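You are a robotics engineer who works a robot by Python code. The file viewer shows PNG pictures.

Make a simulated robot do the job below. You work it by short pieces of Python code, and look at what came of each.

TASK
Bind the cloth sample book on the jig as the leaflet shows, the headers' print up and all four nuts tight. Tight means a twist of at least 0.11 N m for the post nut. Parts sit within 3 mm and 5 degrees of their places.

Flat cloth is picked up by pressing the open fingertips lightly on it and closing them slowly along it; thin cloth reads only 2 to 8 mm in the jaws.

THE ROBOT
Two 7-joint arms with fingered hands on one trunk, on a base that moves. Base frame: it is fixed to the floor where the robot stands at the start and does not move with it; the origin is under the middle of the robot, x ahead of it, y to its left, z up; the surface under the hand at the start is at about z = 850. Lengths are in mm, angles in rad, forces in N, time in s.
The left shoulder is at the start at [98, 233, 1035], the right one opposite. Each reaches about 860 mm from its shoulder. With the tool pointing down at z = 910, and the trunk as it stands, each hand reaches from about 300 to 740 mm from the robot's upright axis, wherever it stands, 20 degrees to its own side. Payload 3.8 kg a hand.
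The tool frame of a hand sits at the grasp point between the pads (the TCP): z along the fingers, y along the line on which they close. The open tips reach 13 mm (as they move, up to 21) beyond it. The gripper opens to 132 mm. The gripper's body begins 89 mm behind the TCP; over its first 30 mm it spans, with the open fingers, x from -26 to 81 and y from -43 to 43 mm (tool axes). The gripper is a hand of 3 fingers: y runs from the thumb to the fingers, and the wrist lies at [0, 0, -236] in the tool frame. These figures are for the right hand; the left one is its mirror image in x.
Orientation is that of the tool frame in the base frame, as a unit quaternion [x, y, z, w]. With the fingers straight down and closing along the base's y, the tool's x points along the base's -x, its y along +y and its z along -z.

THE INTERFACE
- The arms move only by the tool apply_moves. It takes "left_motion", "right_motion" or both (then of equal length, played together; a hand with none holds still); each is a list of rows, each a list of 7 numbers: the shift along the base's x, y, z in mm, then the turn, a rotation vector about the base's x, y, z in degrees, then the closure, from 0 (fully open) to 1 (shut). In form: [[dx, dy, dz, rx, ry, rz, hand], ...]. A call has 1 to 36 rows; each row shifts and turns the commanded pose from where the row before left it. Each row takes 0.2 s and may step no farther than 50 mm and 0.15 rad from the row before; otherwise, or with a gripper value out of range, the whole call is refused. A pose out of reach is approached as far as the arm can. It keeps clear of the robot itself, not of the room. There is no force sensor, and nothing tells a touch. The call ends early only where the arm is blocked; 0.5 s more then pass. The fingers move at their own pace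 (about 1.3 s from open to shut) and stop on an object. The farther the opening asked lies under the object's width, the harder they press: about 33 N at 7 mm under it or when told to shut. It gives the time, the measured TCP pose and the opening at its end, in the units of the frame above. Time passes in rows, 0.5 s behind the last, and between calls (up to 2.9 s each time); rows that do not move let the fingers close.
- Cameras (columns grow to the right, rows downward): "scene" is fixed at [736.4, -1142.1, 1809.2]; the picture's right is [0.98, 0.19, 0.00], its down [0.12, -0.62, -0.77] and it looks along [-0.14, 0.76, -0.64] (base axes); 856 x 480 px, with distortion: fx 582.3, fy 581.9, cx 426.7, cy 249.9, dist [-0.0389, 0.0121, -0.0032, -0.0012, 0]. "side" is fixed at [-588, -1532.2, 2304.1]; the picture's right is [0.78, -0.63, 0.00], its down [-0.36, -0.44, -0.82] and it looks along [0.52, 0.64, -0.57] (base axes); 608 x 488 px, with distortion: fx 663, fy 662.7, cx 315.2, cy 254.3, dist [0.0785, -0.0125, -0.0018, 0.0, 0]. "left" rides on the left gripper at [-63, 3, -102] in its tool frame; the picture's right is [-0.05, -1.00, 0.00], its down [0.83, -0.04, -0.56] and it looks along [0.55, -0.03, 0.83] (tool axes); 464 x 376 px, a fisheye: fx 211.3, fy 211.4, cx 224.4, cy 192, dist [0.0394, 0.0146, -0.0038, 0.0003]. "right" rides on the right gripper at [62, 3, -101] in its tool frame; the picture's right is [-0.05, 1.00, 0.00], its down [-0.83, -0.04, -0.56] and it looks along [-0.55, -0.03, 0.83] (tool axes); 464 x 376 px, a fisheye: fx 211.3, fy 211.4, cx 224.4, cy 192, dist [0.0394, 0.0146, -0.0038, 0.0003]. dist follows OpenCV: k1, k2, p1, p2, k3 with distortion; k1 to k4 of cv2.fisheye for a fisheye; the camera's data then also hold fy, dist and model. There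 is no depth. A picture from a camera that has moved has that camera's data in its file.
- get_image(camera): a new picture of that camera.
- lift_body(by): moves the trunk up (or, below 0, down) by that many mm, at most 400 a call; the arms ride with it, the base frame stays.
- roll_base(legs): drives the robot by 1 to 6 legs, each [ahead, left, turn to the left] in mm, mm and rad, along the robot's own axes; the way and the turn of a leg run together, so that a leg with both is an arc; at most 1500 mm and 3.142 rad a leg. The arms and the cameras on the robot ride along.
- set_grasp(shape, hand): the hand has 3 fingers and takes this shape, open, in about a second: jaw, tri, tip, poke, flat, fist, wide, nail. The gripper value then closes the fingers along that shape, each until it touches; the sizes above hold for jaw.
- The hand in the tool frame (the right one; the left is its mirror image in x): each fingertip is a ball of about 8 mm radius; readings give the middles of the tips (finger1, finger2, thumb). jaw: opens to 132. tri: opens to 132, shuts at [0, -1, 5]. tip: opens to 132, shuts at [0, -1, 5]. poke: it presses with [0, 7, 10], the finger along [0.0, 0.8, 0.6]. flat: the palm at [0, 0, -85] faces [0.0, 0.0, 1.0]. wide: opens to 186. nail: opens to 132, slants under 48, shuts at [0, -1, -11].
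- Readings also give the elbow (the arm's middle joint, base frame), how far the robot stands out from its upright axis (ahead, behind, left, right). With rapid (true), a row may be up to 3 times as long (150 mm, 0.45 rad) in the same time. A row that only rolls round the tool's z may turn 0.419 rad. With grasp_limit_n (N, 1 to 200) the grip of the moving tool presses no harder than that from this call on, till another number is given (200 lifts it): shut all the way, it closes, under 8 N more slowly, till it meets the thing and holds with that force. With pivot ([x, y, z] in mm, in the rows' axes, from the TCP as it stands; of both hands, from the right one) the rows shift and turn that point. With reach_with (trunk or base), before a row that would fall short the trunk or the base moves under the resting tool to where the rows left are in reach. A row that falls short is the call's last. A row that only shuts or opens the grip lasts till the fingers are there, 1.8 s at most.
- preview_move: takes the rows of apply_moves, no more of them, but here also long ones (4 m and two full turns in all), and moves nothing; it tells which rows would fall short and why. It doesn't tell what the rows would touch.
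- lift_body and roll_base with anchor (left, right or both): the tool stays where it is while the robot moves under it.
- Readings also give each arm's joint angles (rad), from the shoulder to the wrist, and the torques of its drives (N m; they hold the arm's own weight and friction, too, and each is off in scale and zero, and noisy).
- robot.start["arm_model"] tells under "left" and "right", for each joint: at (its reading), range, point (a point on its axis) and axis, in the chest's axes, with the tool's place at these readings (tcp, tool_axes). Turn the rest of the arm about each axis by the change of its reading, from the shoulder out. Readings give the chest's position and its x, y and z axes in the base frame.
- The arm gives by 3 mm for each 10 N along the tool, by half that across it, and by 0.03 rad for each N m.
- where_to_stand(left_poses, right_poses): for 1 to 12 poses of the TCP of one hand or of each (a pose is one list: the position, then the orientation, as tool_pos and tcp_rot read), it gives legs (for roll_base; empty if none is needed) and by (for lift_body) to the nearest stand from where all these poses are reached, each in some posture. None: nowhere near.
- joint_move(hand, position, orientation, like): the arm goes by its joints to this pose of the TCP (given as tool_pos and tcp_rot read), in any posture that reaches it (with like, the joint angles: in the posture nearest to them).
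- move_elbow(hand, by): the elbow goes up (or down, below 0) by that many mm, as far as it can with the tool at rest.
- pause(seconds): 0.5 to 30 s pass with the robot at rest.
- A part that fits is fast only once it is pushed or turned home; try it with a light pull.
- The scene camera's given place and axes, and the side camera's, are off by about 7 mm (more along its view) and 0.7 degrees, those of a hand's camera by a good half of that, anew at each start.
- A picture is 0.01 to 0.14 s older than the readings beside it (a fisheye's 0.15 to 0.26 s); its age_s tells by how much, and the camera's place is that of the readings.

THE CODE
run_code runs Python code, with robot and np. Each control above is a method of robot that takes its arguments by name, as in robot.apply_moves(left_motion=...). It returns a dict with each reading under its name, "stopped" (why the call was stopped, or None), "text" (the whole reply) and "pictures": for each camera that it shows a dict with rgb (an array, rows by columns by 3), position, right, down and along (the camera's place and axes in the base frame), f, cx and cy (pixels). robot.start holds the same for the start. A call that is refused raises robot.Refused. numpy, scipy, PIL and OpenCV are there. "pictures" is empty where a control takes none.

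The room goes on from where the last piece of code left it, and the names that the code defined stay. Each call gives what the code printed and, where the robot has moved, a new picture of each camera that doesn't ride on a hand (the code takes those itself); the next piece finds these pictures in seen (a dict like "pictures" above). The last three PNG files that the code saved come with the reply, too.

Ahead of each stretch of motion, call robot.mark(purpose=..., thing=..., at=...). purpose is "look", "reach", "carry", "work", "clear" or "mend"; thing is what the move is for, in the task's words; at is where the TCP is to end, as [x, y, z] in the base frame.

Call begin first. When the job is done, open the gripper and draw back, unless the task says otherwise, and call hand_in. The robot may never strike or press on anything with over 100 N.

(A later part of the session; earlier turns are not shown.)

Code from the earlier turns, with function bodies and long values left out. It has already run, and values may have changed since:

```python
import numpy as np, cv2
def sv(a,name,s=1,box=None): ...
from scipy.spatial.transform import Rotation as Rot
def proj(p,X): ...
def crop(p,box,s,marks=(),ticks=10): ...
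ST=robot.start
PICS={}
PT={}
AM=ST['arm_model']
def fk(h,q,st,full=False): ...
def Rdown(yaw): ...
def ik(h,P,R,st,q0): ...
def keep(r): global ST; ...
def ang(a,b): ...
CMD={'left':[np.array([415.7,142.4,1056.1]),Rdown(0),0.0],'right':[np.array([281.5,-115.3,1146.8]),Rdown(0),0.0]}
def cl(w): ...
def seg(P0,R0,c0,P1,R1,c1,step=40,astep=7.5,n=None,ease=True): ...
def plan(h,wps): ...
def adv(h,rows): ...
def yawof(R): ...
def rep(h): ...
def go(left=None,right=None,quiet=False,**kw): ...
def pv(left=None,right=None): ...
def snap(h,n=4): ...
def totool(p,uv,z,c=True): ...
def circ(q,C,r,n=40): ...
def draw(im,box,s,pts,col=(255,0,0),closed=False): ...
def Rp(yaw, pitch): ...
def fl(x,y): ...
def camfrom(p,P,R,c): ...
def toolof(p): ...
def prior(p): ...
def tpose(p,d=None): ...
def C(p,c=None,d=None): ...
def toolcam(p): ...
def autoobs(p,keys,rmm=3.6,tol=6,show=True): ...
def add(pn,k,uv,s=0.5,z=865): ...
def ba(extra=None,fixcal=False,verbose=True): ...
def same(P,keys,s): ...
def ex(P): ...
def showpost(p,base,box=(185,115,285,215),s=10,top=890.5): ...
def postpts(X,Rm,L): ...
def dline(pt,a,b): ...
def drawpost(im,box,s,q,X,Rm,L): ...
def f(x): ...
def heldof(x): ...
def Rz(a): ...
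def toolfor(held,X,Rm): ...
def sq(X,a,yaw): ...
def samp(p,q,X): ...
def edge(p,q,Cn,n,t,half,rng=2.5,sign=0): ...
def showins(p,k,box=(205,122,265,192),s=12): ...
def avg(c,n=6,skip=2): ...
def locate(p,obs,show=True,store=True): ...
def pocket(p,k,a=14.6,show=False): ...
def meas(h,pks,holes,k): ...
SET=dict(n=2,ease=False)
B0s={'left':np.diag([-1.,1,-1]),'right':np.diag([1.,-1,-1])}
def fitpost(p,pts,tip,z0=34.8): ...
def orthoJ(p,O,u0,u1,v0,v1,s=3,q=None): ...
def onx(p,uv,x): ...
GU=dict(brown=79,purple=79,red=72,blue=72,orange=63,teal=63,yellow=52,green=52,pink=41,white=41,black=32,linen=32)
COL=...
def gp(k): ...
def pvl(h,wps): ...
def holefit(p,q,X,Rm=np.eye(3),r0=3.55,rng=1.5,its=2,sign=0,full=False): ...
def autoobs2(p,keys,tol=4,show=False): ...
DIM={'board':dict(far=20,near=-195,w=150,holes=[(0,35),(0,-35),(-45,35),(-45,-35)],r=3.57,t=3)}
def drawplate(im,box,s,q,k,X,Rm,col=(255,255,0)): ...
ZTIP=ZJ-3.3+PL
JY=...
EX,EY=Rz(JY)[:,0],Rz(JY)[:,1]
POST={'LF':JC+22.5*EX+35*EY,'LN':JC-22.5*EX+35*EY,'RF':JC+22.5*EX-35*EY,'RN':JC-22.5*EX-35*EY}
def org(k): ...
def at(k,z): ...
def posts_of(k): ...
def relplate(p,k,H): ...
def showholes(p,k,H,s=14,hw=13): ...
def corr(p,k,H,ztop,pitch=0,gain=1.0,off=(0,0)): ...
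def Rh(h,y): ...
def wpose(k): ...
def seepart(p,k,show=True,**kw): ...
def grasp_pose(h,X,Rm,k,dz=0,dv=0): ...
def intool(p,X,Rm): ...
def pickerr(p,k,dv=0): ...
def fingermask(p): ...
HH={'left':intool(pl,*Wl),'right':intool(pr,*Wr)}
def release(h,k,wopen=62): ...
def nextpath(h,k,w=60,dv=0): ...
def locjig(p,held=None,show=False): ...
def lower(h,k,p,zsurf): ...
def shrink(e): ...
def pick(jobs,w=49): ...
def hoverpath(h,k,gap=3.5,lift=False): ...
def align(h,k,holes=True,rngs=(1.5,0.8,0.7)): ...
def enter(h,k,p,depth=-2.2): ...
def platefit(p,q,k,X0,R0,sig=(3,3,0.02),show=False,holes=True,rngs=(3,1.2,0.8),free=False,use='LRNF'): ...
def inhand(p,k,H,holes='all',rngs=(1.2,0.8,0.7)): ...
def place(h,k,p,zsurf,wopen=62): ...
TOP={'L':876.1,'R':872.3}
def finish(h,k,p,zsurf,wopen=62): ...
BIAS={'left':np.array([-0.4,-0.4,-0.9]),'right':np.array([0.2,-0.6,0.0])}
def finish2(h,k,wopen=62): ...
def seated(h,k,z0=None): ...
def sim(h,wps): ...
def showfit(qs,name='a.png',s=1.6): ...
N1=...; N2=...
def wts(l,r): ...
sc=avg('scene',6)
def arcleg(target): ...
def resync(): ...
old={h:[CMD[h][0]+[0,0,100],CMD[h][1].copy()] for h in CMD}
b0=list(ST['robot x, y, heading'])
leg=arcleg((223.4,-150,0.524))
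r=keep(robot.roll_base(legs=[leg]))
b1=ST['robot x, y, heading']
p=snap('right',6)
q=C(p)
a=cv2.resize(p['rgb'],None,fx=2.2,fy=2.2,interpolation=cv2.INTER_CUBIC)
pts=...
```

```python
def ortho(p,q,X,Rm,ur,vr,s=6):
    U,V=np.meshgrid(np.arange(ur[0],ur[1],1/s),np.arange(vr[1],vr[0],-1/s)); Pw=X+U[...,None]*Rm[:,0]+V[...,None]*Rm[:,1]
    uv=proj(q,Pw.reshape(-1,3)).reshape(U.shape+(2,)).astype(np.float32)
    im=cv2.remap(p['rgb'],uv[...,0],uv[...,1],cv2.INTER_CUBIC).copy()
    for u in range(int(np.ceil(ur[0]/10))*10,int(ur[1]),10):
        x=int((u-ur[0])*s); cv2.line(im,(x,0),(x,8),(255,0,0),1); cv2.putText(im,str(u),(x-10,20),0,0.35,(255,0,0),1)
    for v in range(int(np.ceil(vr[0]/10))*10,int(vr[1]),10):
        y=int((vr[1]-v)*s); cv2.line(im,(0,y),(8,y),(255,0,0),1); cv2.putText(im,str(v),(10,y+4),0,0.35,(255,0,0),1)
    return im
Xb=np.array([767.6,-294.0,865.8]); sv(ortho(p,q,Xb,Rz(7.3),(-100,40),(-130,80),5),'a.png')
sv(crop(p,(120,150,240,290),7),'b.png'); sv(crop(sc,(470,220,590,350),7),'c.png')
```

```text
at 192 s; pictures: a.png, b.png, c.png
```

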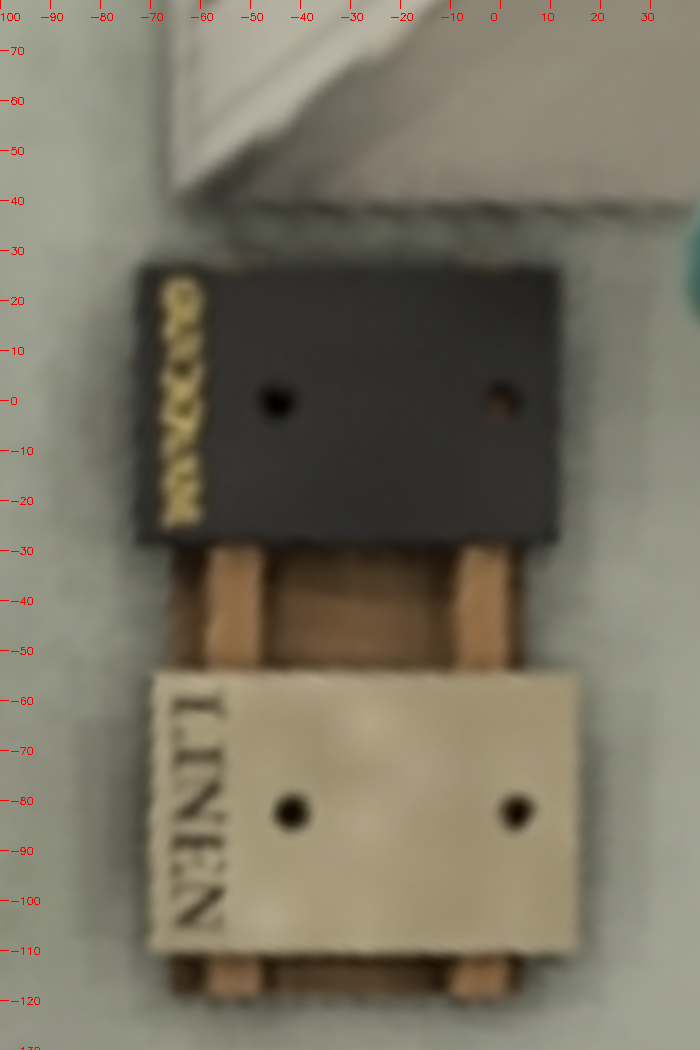

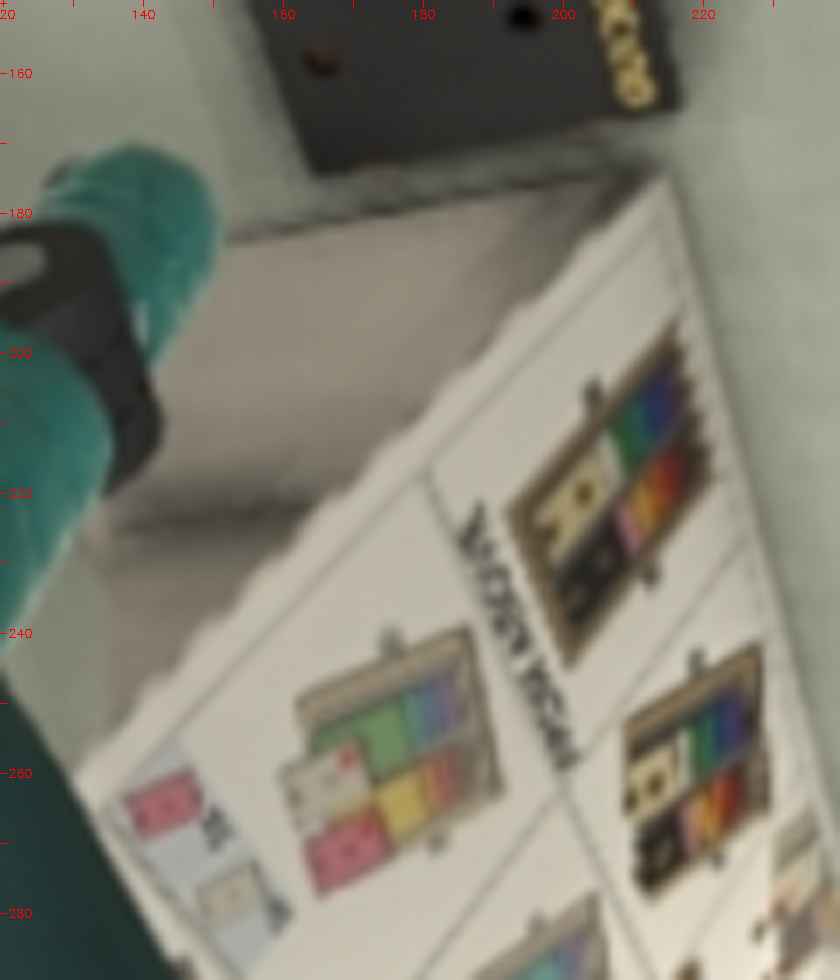

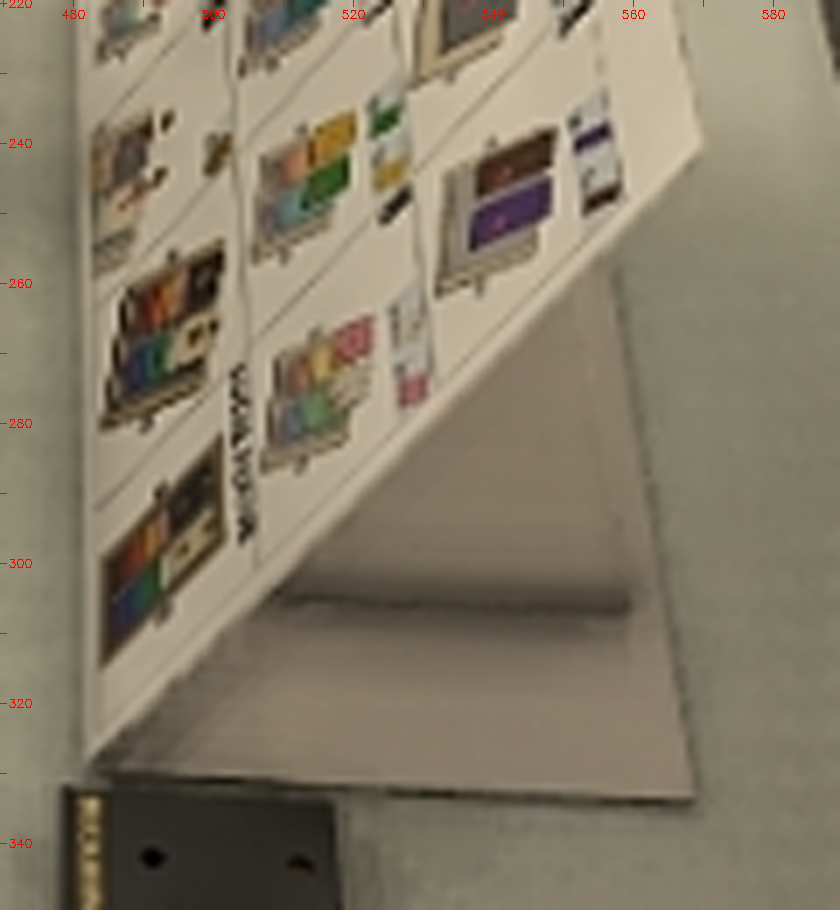

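```python
for k in('black','linen'): DIM[k]['near']=-72.6; GU[k]=30.3
HP={'black':(np.array([767.6,-294.1,865.8]),7.5),'linen':(np.array([781.2,-375.4,865.8]),7.3)}
def hgrasp(X,Rm,dz=0):
    y=np.degrees(np.arctan2(Rm[1,0],Rm[0,0])); R=Rdown(y+90)
    return X-Rm[:,0]*30.3+[0,0,3.1+dz]-R@np.array([0,-0.45,0]),R
Pg,Rg=hgrasp(HP['black'][0],Rz(HP['black'][1]),18)
print(Pg,BIAS)
robot.mark(purpose='reach',thing='black header',at=Pg.tolist())
go(right=[dict(P=Pg+[-8,-12,40],R=Rg,n=4,c=cl(99)),dict(P=Pg,n=2),SET])
def herr(p,k):
    X,Rm=platefit(p,C(p),k,HP[k][0],Rz(HP[k][1]),sig=(3,0.7,0.003),show=True,holes='all',rngs=(4,2,1.2,0.8))
    Pg,Rg=hgrasp(X,Rm); P,R=tpose(p); d=Pg-P; dy=(yawof(Rg)-yawof(R)+180)%360-180; print(k,'to go',d,'yaw %.2f'%dy); return d,dy,(X,Rm)
pr=snap('right',5); dr,yr,Wr=herr(pr,'black'); showfit((pr,),s=2.2)
```

```text
[ 737.11 -298.11  886.9 ] {'left': array([-0.4, -0.4, -0.9]), 'right': array([ 0.2, -0.6,  0. ])}
right t 193.8 pos [ 736.7 -298.4  886.5] err [-0.41 -0.29 -0.4 ] rot err [ 0.06  0.25 -0.37] yaw 97.1 w 97.5 tips [[12.2, 57.5, 4.8], [-11.8, 56.9, 4.9], [0.5, -58.4, 4.2]] q [1.199, 1.848, -1.014, 2.185, 1.696, -1.274, -2.051] tau [6.48, 8.55, 5.28, -0.5, -0.03, 0.02, 0.09] stop None
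black d [-2.61 -0.36  0.43] [-0.26 -0.24 -0.39] dims [-0.17  0.15  0.01 -0.14] n [26, 25, 25, 72] med res px [0.08, 0.1, 0.09, 0.16]
black to go [ -2.37  -0.28 -17.06] yaw -0.09
at 194 s; pictures: scene, side, a.png
```

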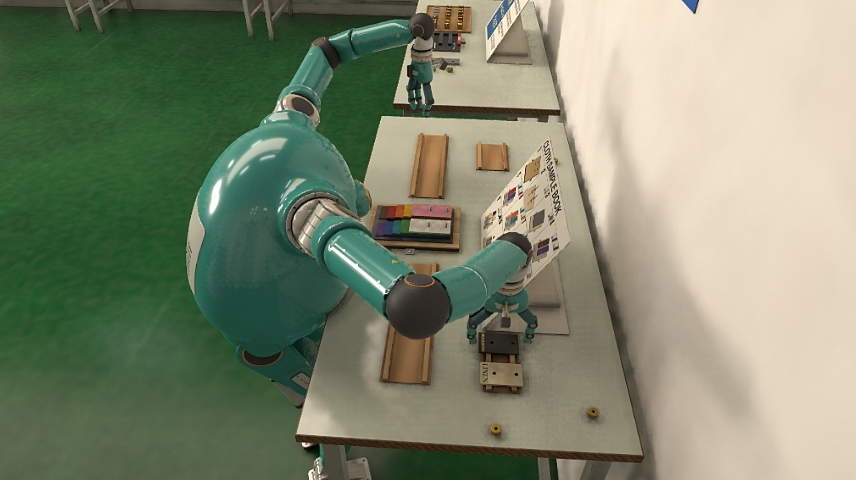

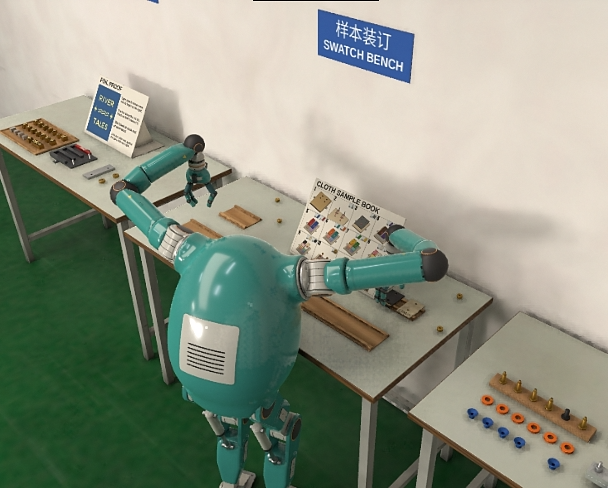

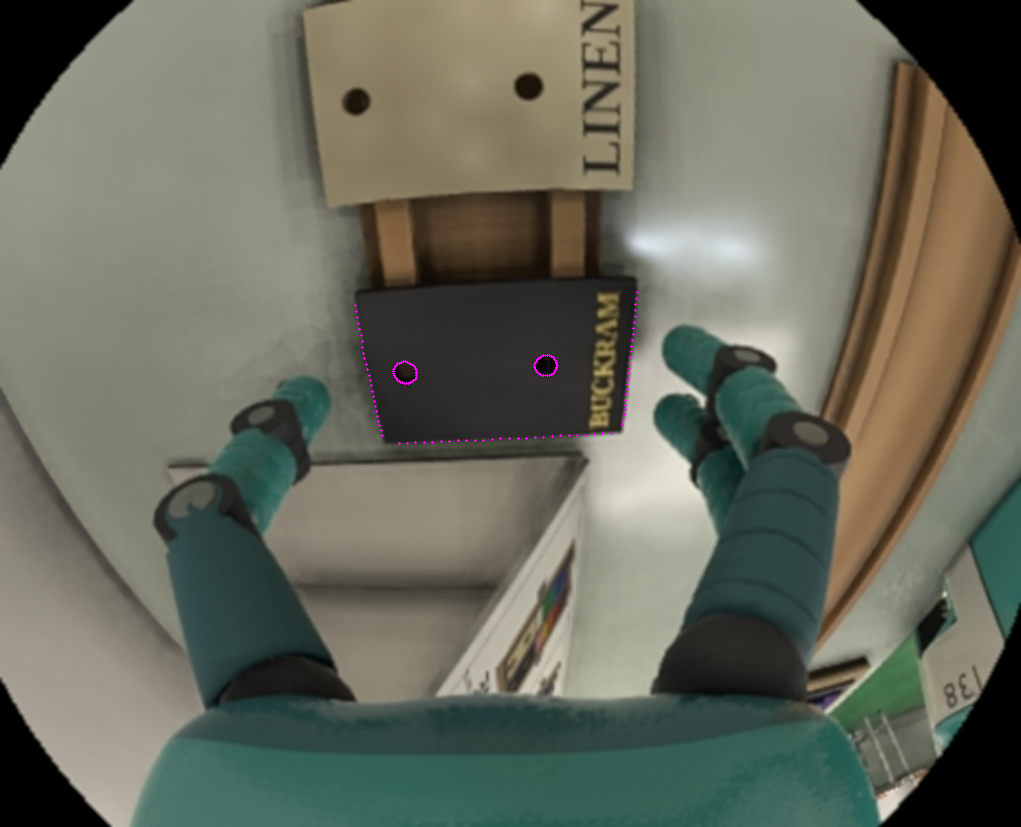

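```python
BL=np.array([[0,-1,0],[-1,0,0],[0,0,-1.]])
def inhand2(p,k,H,holes='all',rngs=(1.2,0.8,0.7)):
    rv=Rot.from_matrix(BL.T@H[1]).as_rotvec(); rv[1]=np.clip(rv[1],-0.01,0.01); H=(H[0],BL@Rot.from_rotvec(rv).as_matrix())
    H=platefit(p,toolcam(p),k,*H,show=True,holes=holes,sig=(1,1.5,np.array([0.004,0.015])),rngs=rngs); print('  in hand',H[0],Rot.from_matrix(BL.T@H[1]).as_rotvec(degrees=True)); return H
def hpick(k,p,d,dy,W,w=77.5):
    h='right'; dd=np.r_[shrink(d[:2]),d[2]]
    P,R=tpose(p); HH[h]=(R.T@(W[0]-P-d),R.T@W[1])
    go(right=[dict(d=[dd[0],dd[1],-5],turn=dy*0.5,n=1),dict(d=(0,0,dd[2]+5),n=3,ease=False),dict(n=1)],quiet=True)
    go(right=[dict(c=cl(w),n=1),dict(n=1)],grasp_limit_n=10,quiet=True)
    pp=snap(h,4); HH[h]=inhand2(pp,k,HH[h],'all',rngs=(2.5,1.2,0.7)); print(h,'width',ST[h+'_grip_width'],ST[h+'_fingertips']); showfit((pp,),s=2.2); return pp
pp=hpick('black',pr,dr,yr,Wr)
P,R=toolfor(HH['right'],at('black',ZTIP+3.5+3.5),Rz(JY)); print(P,yawof(R))
P0=CMD['right'][0]
pvl('right',[dict(P=P0+[0,0,30]),dict(P=P0+[-75,-12,55]),dict(P=[600,-200,930]),dict(P=[545,0,930]),dict(P=P+[0,-14,12],R=R),dict(P=P),dict(P=P-[0,0,12])])
```

```text
black d [-0.02 -1.66  0.85] [0.08 0.37 0.43] dims [-0.05  0.19  0.22 -0.11] n [26, 10, 6, 72] med res px [0.07, 0.05, 0.11, 0.12]
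  in hand [  0.03 -32.42   3.68] [-0.74 -0.58 -0.52]
right width 78.4 [[12.1, 46.0, 5.2], [-12.5, 46.4, 4.9], [-0.4, -50.7, 3.8]]
[520.88 118.75 912.32] 97.64133599609742
right hand would fall short: row 4, 5, 6, 7 (row 4: joint 2 at its end (1 is at the shoulder); short by 111.0 mm and 0.0 rad; another posture of the arm reaches the last pose; with reach_with the robot looks for a place from which the rows are in reach)
right fingertips at the last pose, as now bent (base frame): [[476.0, 101.0, 896.0], [473.0, 124.0, 897.0], [570.0, 125.0, 896.0]]
at 197 s; pictures: scene, side, a.png
```

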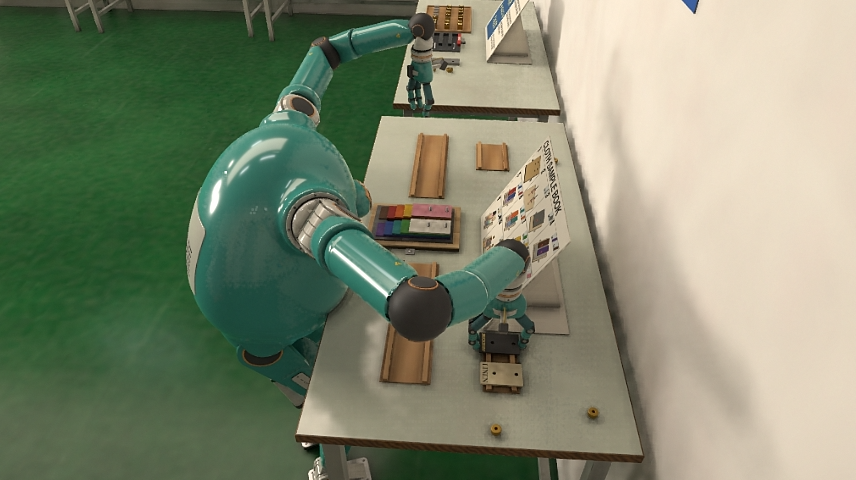

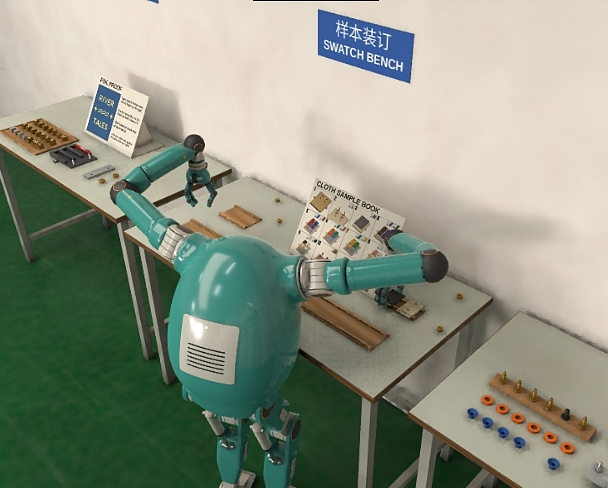

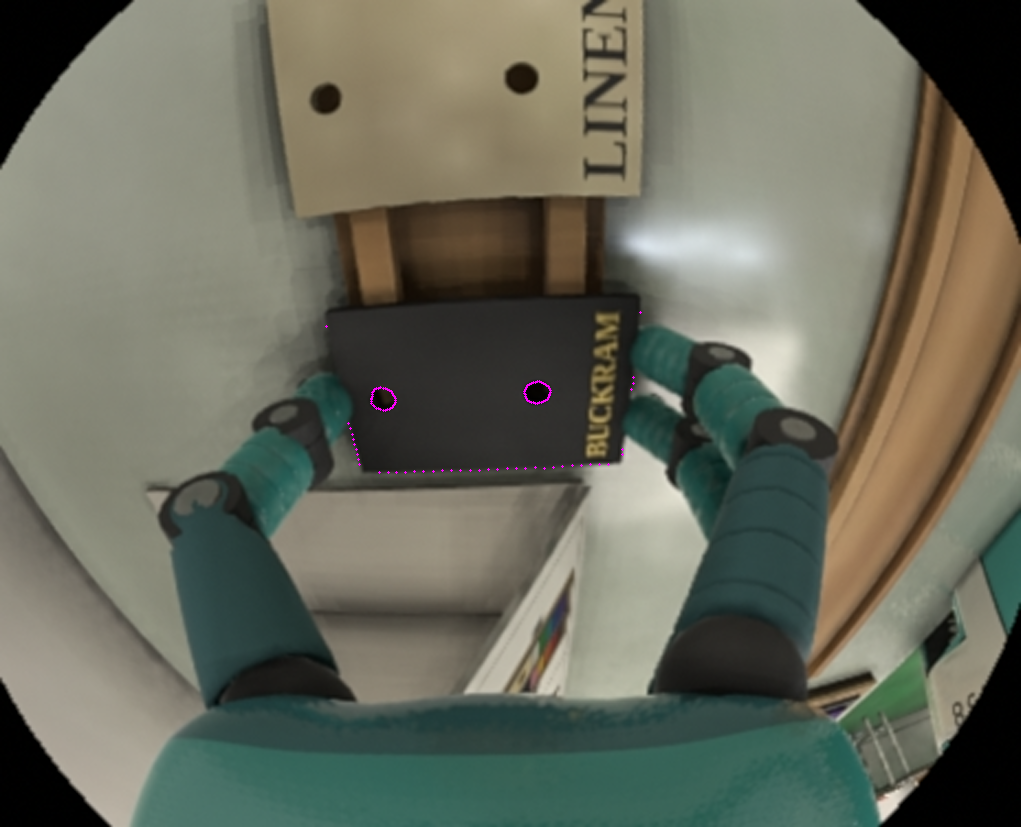

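```python
print(np.array(AM['right']['range']))
q0=np.array(ST['right_joint angles']); Pf,Rf,pts=fk('right',q0,ST,True); print(Pf,[x.round(0) for x in pts])
print(ST['right_elbow'])
for W in ([660,-310,925],[630,-260,930],[610,-200,930],[595,-120,930],[570,-40,930],[545,40,930],[521,119,912]):
    qq,e=ik('right',np.array(W,float),R,ST,q0); q0=qq; _,_,pts=fk('right',qq,ST,True); print(W,qq.round(2),round(e,2),'elbow',pts[3].round(0))
for z in (930,980):
  for path in ([[660,-310],[625,-250],[610,-180],[595,-100],[570,0]],):
    pvl('right',[dict(P=P0+[0,0,30])]+[dict(P=[w[0],w[1],z]) for w in path]+[dict(P=P+[0,-14,12],R=R),dict(P=P)])
```

```text
[[-1.15  2.97]
 [-0.4   2.57]
 [-2.57  2.57]
 [ 0.03  2.51]
 [-2.86  2.86]
 [-2.01  2.01]
 [-3.    3.  ]]
[ 735.7  -298.97  869.99] [array([ 350., -280., 1122.]), array([ 401., -326., 1127.]), array([ 458., -400., 1151.]), array([ 616., -556., 1201.]), array([ 674., -480., 1172.]), array([ 737., -299., 1106.]), array([ 737., -299., 1051.])]
[615.7, -553.7, 1201.9]
[660, -310, 925] [ 1.25  2.08 -0.99  2.46  1.82 -1.22 -1.98] 0.0 elbow [ 559. -577. 1254.]
[630, -260, 930] [ 0.8   1.8  -0.33  2.51  1.79 -1.44 -1.67] 0.03 elbow [ 613. -560. 1194.]
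[610, -200, 930] [ 1.09  1.36 -0.48  2.51  1.7  -1.78 -1.37] 0.01 elbow [ 681. -486. 1098.]
[595, -120, 930] [ 1.33  1.04 -0.69  2.39  1.61 -1.89 -1.17] 0.0 elbow [ 715. -379. 1067.]
[570, -40, 930] [ 1.48  0.77 -0.83  2.22  1.53 -1.92 -1.06] 0.0 elbow [ 716. -283. 1060.]
[545, 40, 930] [ 1.6   0.54 -0.92  1.99  1.46 -1.91 -1.04] 0.0 elbow [ 696. -202. 1065.]
[521, 119, 912] [ 1.68  0.33 -1.    1.7   1.37 -1.85 -1.1 ] 0.0 elbow [ 662. -137. 1069.]
every row is in reach
right fingertips at the last pose, as now bent (base frame): [[476.0, 101.0, 908.0], [473.0, 124.0, 909.0], [570.0, 125.0, 908.0]]
every row is in reach
right fingertips at the last pose, as now bent (base frame): [[476.0, 101.0, 908.0], [473.0, 124.0, 909.0], [570.0, 125.0, 908.0]]
at 197 s; pictures: scene, side
```

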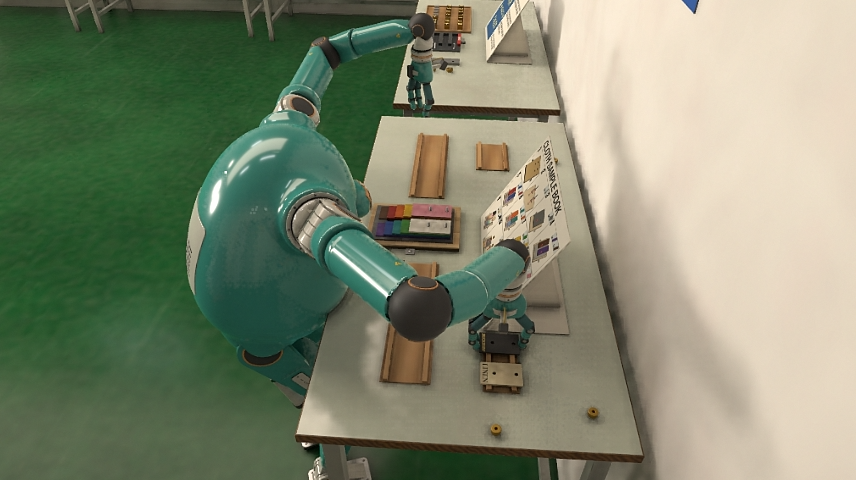

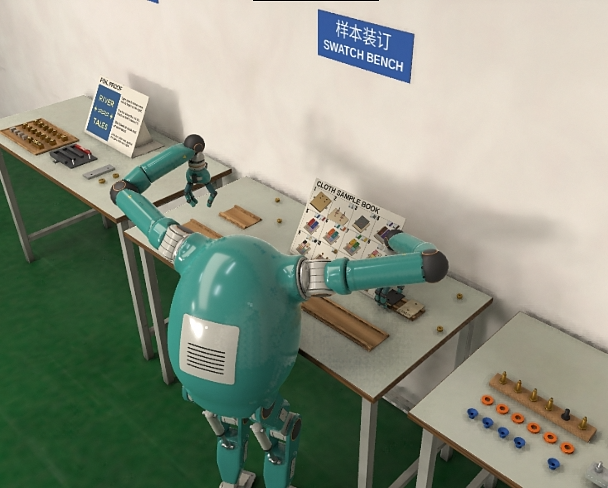

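```python
from scipy.interpolate import CubicSpline, PchipInterpolator
def spl(P0,pts,R0=None,R1=None,turn=None,step=42,c=None,nmin=1):
    X=np.array([P0]+list(pts),float); s=np.r_[0,np.cumsum(np.linalg.norm(np.diff(X,axis=0),axis=1))]
    f=PchipInterpolator(s,X); t=np.linspace(0,s[-1],400); Y=f(t); L=np.r_[0,np.cumsum(np.linalg.norm(np.diff(Y,axis=0),axis=1))]
    rv=np.zeros(3)
    if turn is not None: rv=np.array([0,0,turn],float)
    elif R1 is not None: rv=Rot.from_matrix(R1@R0.T).as_rotvec(degrees=True)
    n=max(nmin,int(np.ceil(L[-1]/step)),int(np.ceil(np.linalg.norm(rv)/8.3))); out=[]
    for i in range(1,n+1):
        w=dict(P=f(np.interp(L[-1]*i/n,L,t)),n=1)
        if R0 is not None: w['R']=Rot.from_rotvec(rv*i/n,degrees=True).as_matrix()@R0
        if c is not None: w['c']=c[0]+(c[1]-c[0])*i/n
        out.append(w)
    return out
def leafgap(P,ext=72):
    d=(np.array(P)-[765,-294.5,0])@Rz(7.3); u,v=d[0],d[1]
    g=[(-63+0.6*(P[2]+dz-853)-(u+e))*0.857 for dz,e in((-10,ext-14),(15,ext))]
    return max(min(g),47-(v+28),(v-28)-470)
def prev(h,wps):
    rows=plan(h,wps); print(len(rows),'rows:',robot.preview_move(**{h+'_motion':rows[:36]})['text'])
P0,R0,_=CMD['right']; Pt=P-BIAS['right']
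path=[dict(d=(0,0,10),n=2)]+spl(P0+[0,0,10],[P0+[-8,-1,45],[690,-298,960],[660,-240,972],[635,-140,968],[590,-20,948],Pt+[6,-14,11]],R0,R)+[dict(P=Pt,n=2),SET]
print([round(leafgap(x)) for x in sim('right',path)]); prev('right',path)
```

```text
[19, 19, 19, 15, 26, 36, 40, 42, 46, 51, 56, 62, 69, 77, 86, 85, 84, 84, 84]
19 rows: every row is in reach
right fingertips at the last pose, as now bent (base frame): [[476.0, 101.0, 908.0], [472.0, 125.0, 908.0], [570.0, 126.0, 908.0]]
at 197 s; pictures: scene, side
```

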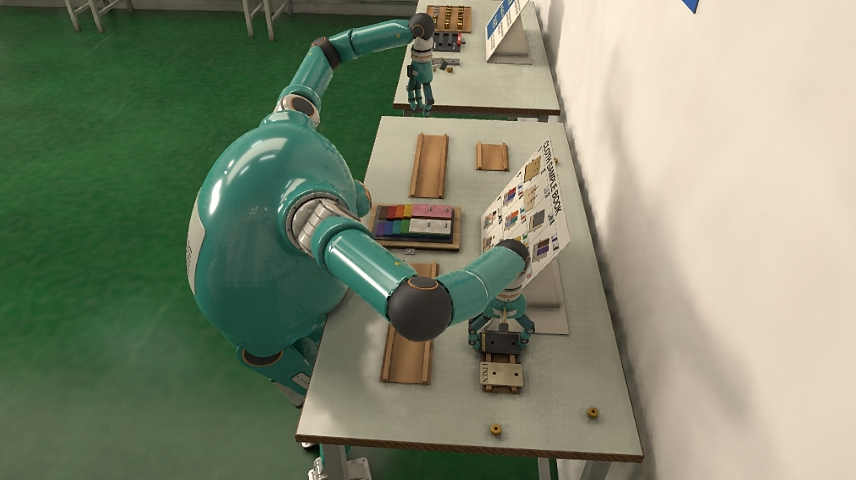

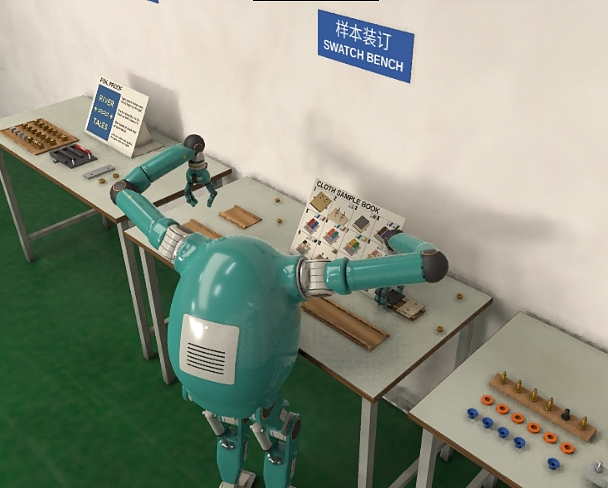

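```python
path=[dict(d=(0,0,10),n=2)]+spl(P0+[0,0,10],[P0+[-8,-6,45],[685,-308,960],[658,-240,972],[635,-140,968],[590,-20,950],Pt+[5,-14,12]],R0,R)+[dict(P=Pt,n=2),SET]
print([round(leafgap(x)) for x in sim('right',path)]); prev('right',path)
def align2(k,holes='all',rngs=(1.5,0.8,0.7)):
    h='right'; p=snap(h,5); HH[h]=inhand2(p,k,HH[h],holes,rngs); e1=p['edgepts']; locjig(p,(k,HH[h]),show=True); p['edgepts']=np.vstack([e1,p['edgepts']]); rel,rv=relplate(p,k,HH[h]); return p,rel,rv
robot.mark(purpose='carry',thing='black header to the left posts',at=Pt.tolist())
r=go(right=path); print(ST['right_elbow'])
p,rel,rv=align2('black',rngs=(2.5,1.2,0.7)); showfit((p,),s=2.2); sv(showholes(p,'black',HH['right']),'b.png')
```

```text
[19, 19, 24, 24, 27, 35, 40, 42, 44, 48, 52, 58, 64, 71, 79, 88, 86, 84, 84, 84]
20 rows: every row is in reach
right fingertips at the last pose, as now bent (base frame): [[476.0, 101.0, 908.0], [473.0, 125.0, 909.0], [570.0, 125.0, 908.0]]
right t 201.0 pos [519.2 118.4 913.8] err [-1.48 -0.95  1.48] rot err [ 0.34  0.29 -0.42] yaw 97.2 w 78.4 tips [[12.1, 46.0, 5.2], [-12.4, 46.2, 5.5], [0.1, -51.5, 3.7]] q [1.836, 0.417, -1.176, 1.717, 1.527, -1.66, -1.065] tau [14.69, 3.53, 6.54, 0.61, -0.04, -0.01, 0.01] stop None
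[673.8, -139.9, 1117.3]
black d [-0.01 -0.31  0.06] [-0.11  0.17 -0.11] dims [-0.05  0.07  0.07 -0.2 ] n [26, 17, 7, 61] med res px [0.11, 0.03, 0.08, 0.07]
  in hand [  0.02 -32.73   3.74] [-0.91 -0.46 -0.4 ]
jig d [0.82 0.1  0.12] [ 0.15  0.02 -0.13] dims [-0.   -0.   -0.01  0.  ] n [0, 67, 72, 0] med res px [None, 0.09, 0.05, None]
  locjig R117 d [-0.9  -0.05 -0.21] [-0.15 -0.02  0.13] true-cmd [-1.74 -0.55  1.64]
hole-post [[-1.66, -0.09, 5.43], [-1.68, 0.08, 5.72]] rot [-0.07  0.37 -0.21]
at 201 s; pictures: scene, side, a.png, b.png
```

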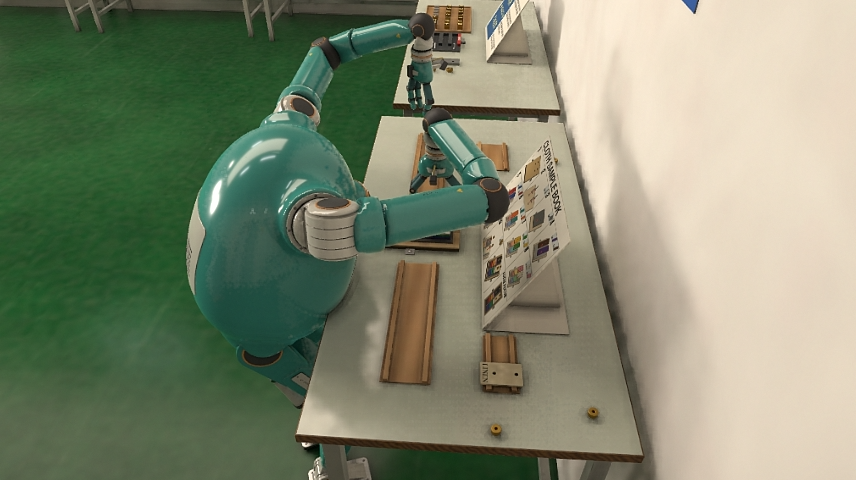

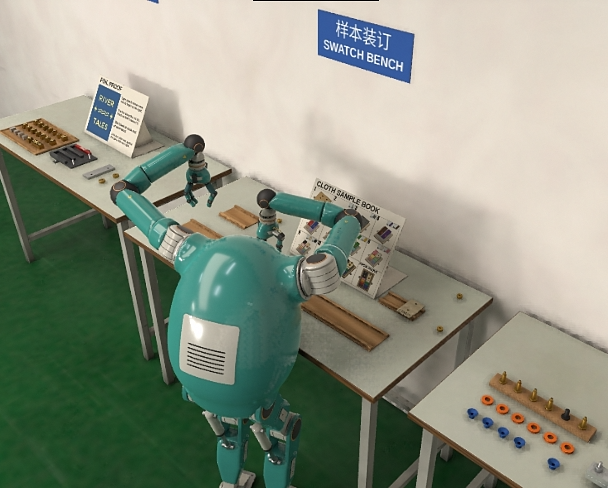

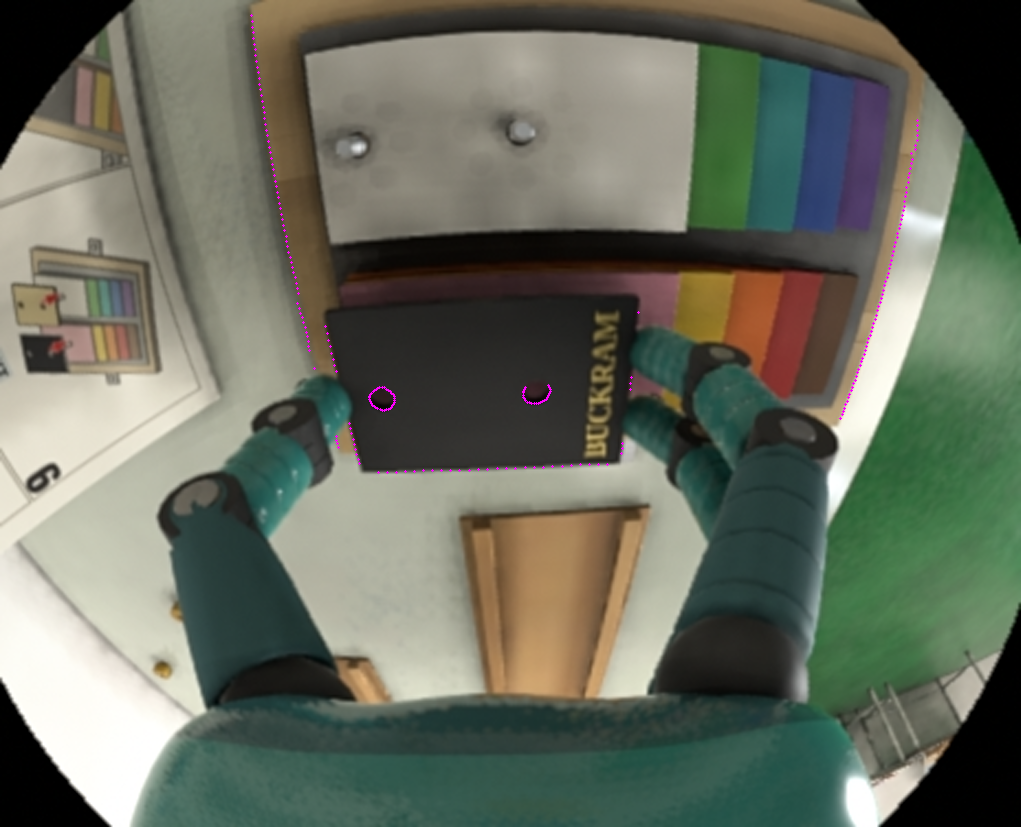

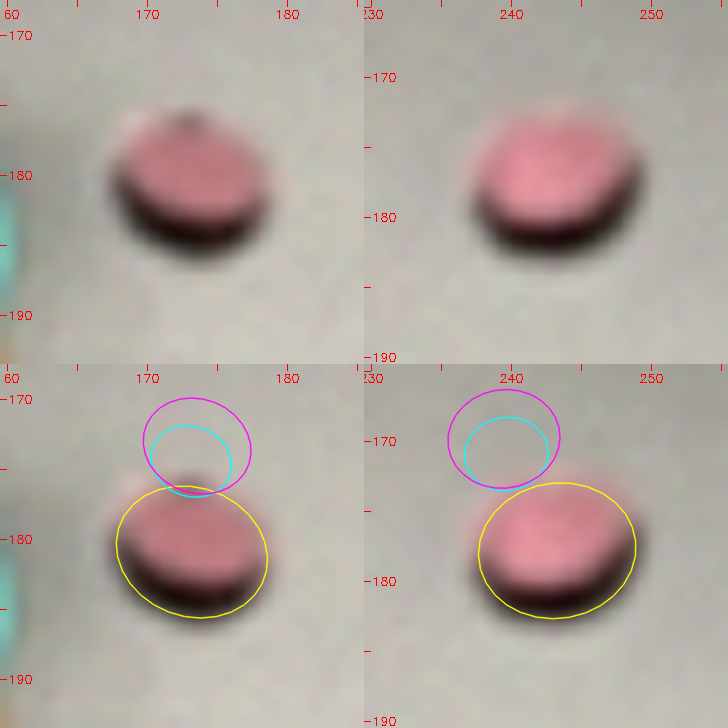

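```python
def showposts(p,names,s=14,hw=14,z=None):
    o=[];o2=[]; q=C(p); a=np.linspace(0,2*np.pi,30)
    for j in names:
        c=proj(q,np.r_[POST[j][:2],ZTIP-5])[0].round().astype(int); c[1]=max(c[1],hw); box=(c[0]-hw,c[1]-hw,c[0]+hw,c[1]+hw)
        im0=crop(p,box,s,ticks=5); im=im0.copy()
        for r,zz,col in((2,ZTIP,(0,255,255)),(2.7,ZTIP-1.5,(255,0,255)),(3.57,z or TOP[j[0]],(255,255,0))):
            draw(im,box,s,proj(q,np.c_[POST[j][0]+r*np.cos(a),POST[j][1]+r*np.sin(a),0*a+zz]),col)
        o.append(im0);o2.append(im)
    return np.vstack([np.hstack(o),np.hstack(o2)])
sv(showposts(p,['RF','RN']),'a.png')
Xw,Rw=platefit(p,C(p),'white',at('white',TOP['R']),Rz(JY),show=True,holes=False,sig=(1,1,np.array([0.002,0.002])),rngs=(2,1,0.7))
```

```text
white d [-0.25  0.02  0.38] [-0.03 -0.03 -0.4 ] dims [-0.03  0.04  0.08  0.  ] n [68, 25, 25, 0] med res px [0.05, 0.04, 0.05, None]
at 201 s; pictures: a.png
```

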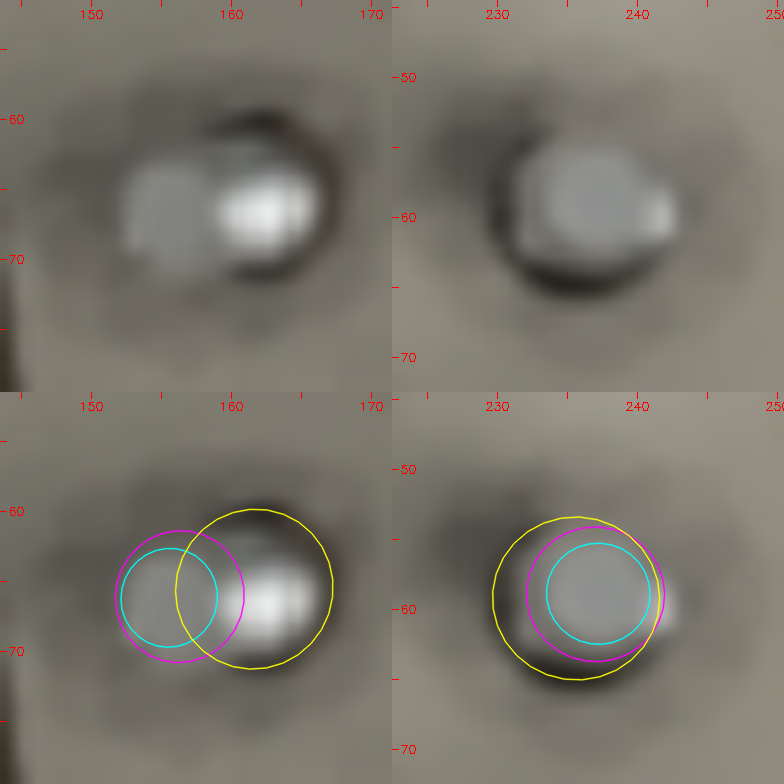

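```python
def enter2(k,p,depth=-2.2):
    h='right'; P,R=tpose(p); H=HH[h]; Rm=R@H[1]; rv=Rot.from_matrix(Rz(JY)@Rm.T).as_rotvec(degrees=True)@Rz(JY)
    rv=np.where(np.abs(rv)>[0.8,0.8,0.45],rv*[1,0.7,0.7],0)
    T=Rot.from_rotvec(Rz(JY)@rv,degrees=True).as_matrix()
    arm=R@(H[0]-22.5*H[1][:,0]); mid=P+arm; e=np.r_[(org(k)-22.5*EX)[:2],ZTIP+DIM[k]['t']+2.0]-mid; e[:2]=shrink(e[:2])
    d=e+arm-T@arm; print('enter',d,rv)
    go(right=[dict(d=d,R=T@CMD[h][1],n=1),dict(n=1),dict(d=(0,0,depth-2.0),n=2),SET],quiet=True)
    return align2(k,rngs=(1.0,0.7),holes=True)
p,rel,rv=enter2('black',p); showfit((p,),s=2.2); sv(showholes(p,'black',HH['right']),'b.png')
```

```text
enter [ 1.25  0.   -3.57] [0. 0. 0.]
black d [ 0.01 -0.19  0.28] [-0.16 -0.31 -0.08] dims [0.02 0.05 0.26 0.13] n [26, 17, 8, 29] med res px [0.09, 0.04, 0.09, 0.17]
  in hand [  0.04 -32.91   4.02] [-0.59 -0.3  -0.33]
jig d [-0.3  -0.    0.27] [ 0.12  0.02 -0.13] dims [0.   0.   0.01 0.  ] n [1, 64, 69, 0] med res px [0.0, 0.11, 0.04, None]
  locjig R118 d [ 0.22  0.01 -0.34] [-0.12 -0.02  0.13] true-cmd [-0.86 -0.26  0.57]
hole-post [[0.65, 0.25, -3.69], [0.64, 0.34, -3.29]] rot [ 0.24  0.55 -0.11]
at 202 s; pictures: scene, side, a.png, b.png
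```

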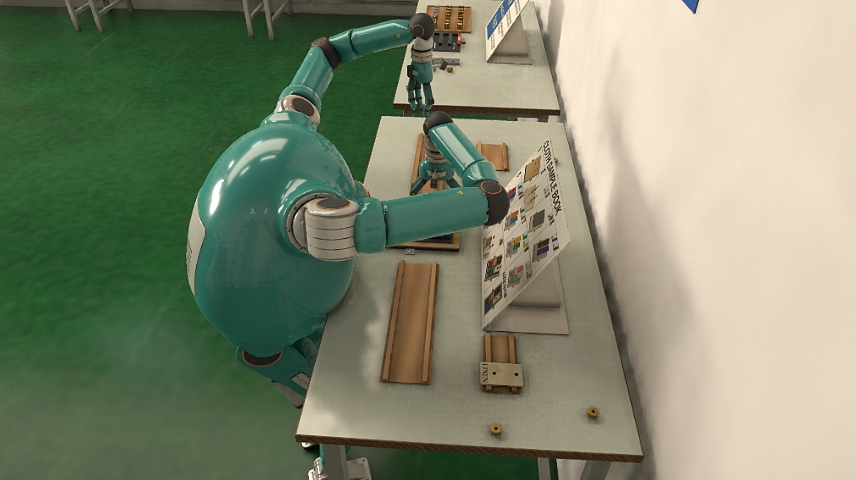

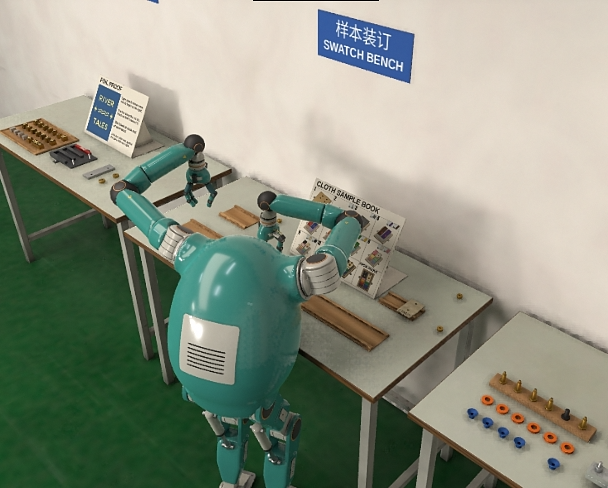

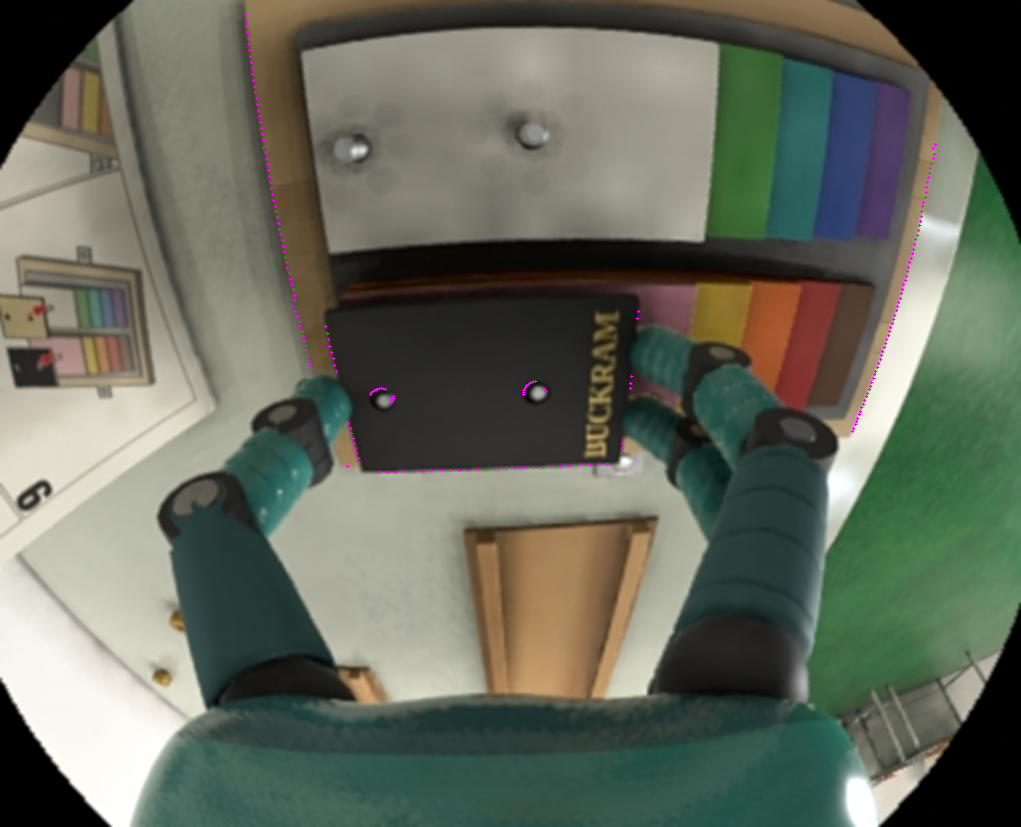

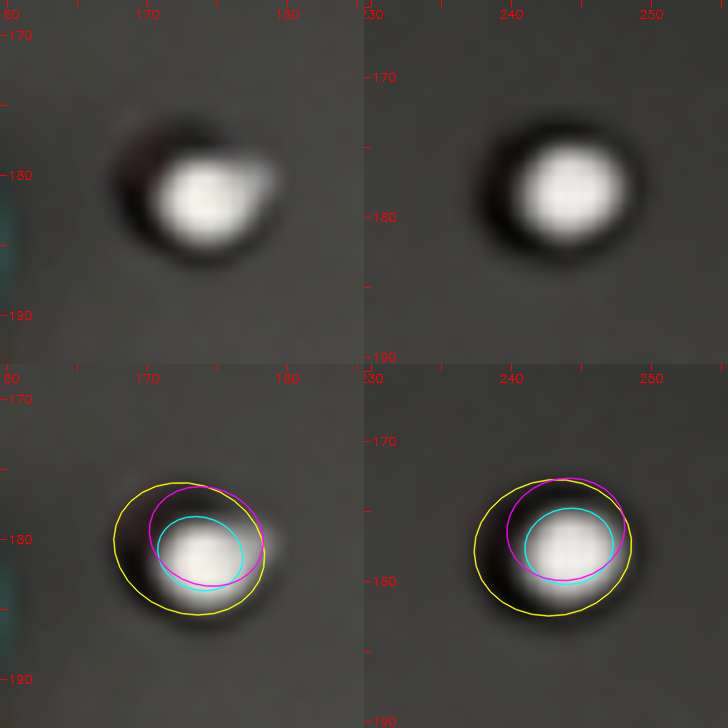

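```python
def hfinish(k,p,corr,wopen=91):
    h='right'; P,R=tpose(p); zt=TOP[COL[k]]+0.3+8+5.4
    go(right=[dict(d=(corr[0],corr[1],zt-P[2]),n=1),SET],quiet=True)
    p,rel,rv=align2(k,holes=False)
    if np.abs(rv[:2]).max()>2.5: print('CHECK2'); showfit((p,),s=2.2); return p
    release(h,k,wopen)
    p=snap(h,5); locjig(p,(k,HH[h])); Xw,Rw=platefit(p,C(p),k,at(k,TOP[COL[k]]+3.5),Rz(JY),show=True,holes=False,sig=(1,2,np.array([0.01,0.02])),rngs=(2,1,0.7))
    print('placed top',Xw[2],Xw[2]+Rw[2,0]*DIM[k]['near']); showfit((p,),s=2.2); return p
p=hfinish('black',p,(-0.4,-0.05))
```

```text
black d [ 0.27  0.13 -0.45] [-0.03  0.11 -0.03] dims [-0.    0.02  0.03  0.  ] n [26, 17, 5, 0] med res px [0.1, 0.06, 0.12, None]
  in hand [  0.31 -32.79   3.57] [-0.7  -0.27 -0.29]
jig d [-0.64 -0.16  0.04] [ 0.14  0.01 -0.1 ] dims [-0.   -0.01 -0.01  0.  ] n [2, 67, 68, 0] med res px [0.03, 0.08, 0.04, None]
  locjig R119 d [ 0.58  0.2  -0.12] [-0.14 -0.01  0.1 ] true-cmd [-1.32 -0.58  0.63]
hole-post [[-0.3, -0.45, -6.42], [-0.31, -0.33, -5.94]] rot [ 0.14  0.64 -0.15]
  locjig R120 d [ 0.49  0.43 -0.12] [-0.17  0.01  0.16] true-cmd [-1.41 -0.28  0.79]
black d [-0.71 -0.04  0.01] [-0.68 -0.31 -0.22] dims [ 0.   -0.02  0.01  0.  ] n [26, 25, 25, 0] med res px [0.1, 0.05, 0.15, None]
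placed top 891.7096044496113 891.4214933907465
at 204 s; pictures: scene, side, a.png
```

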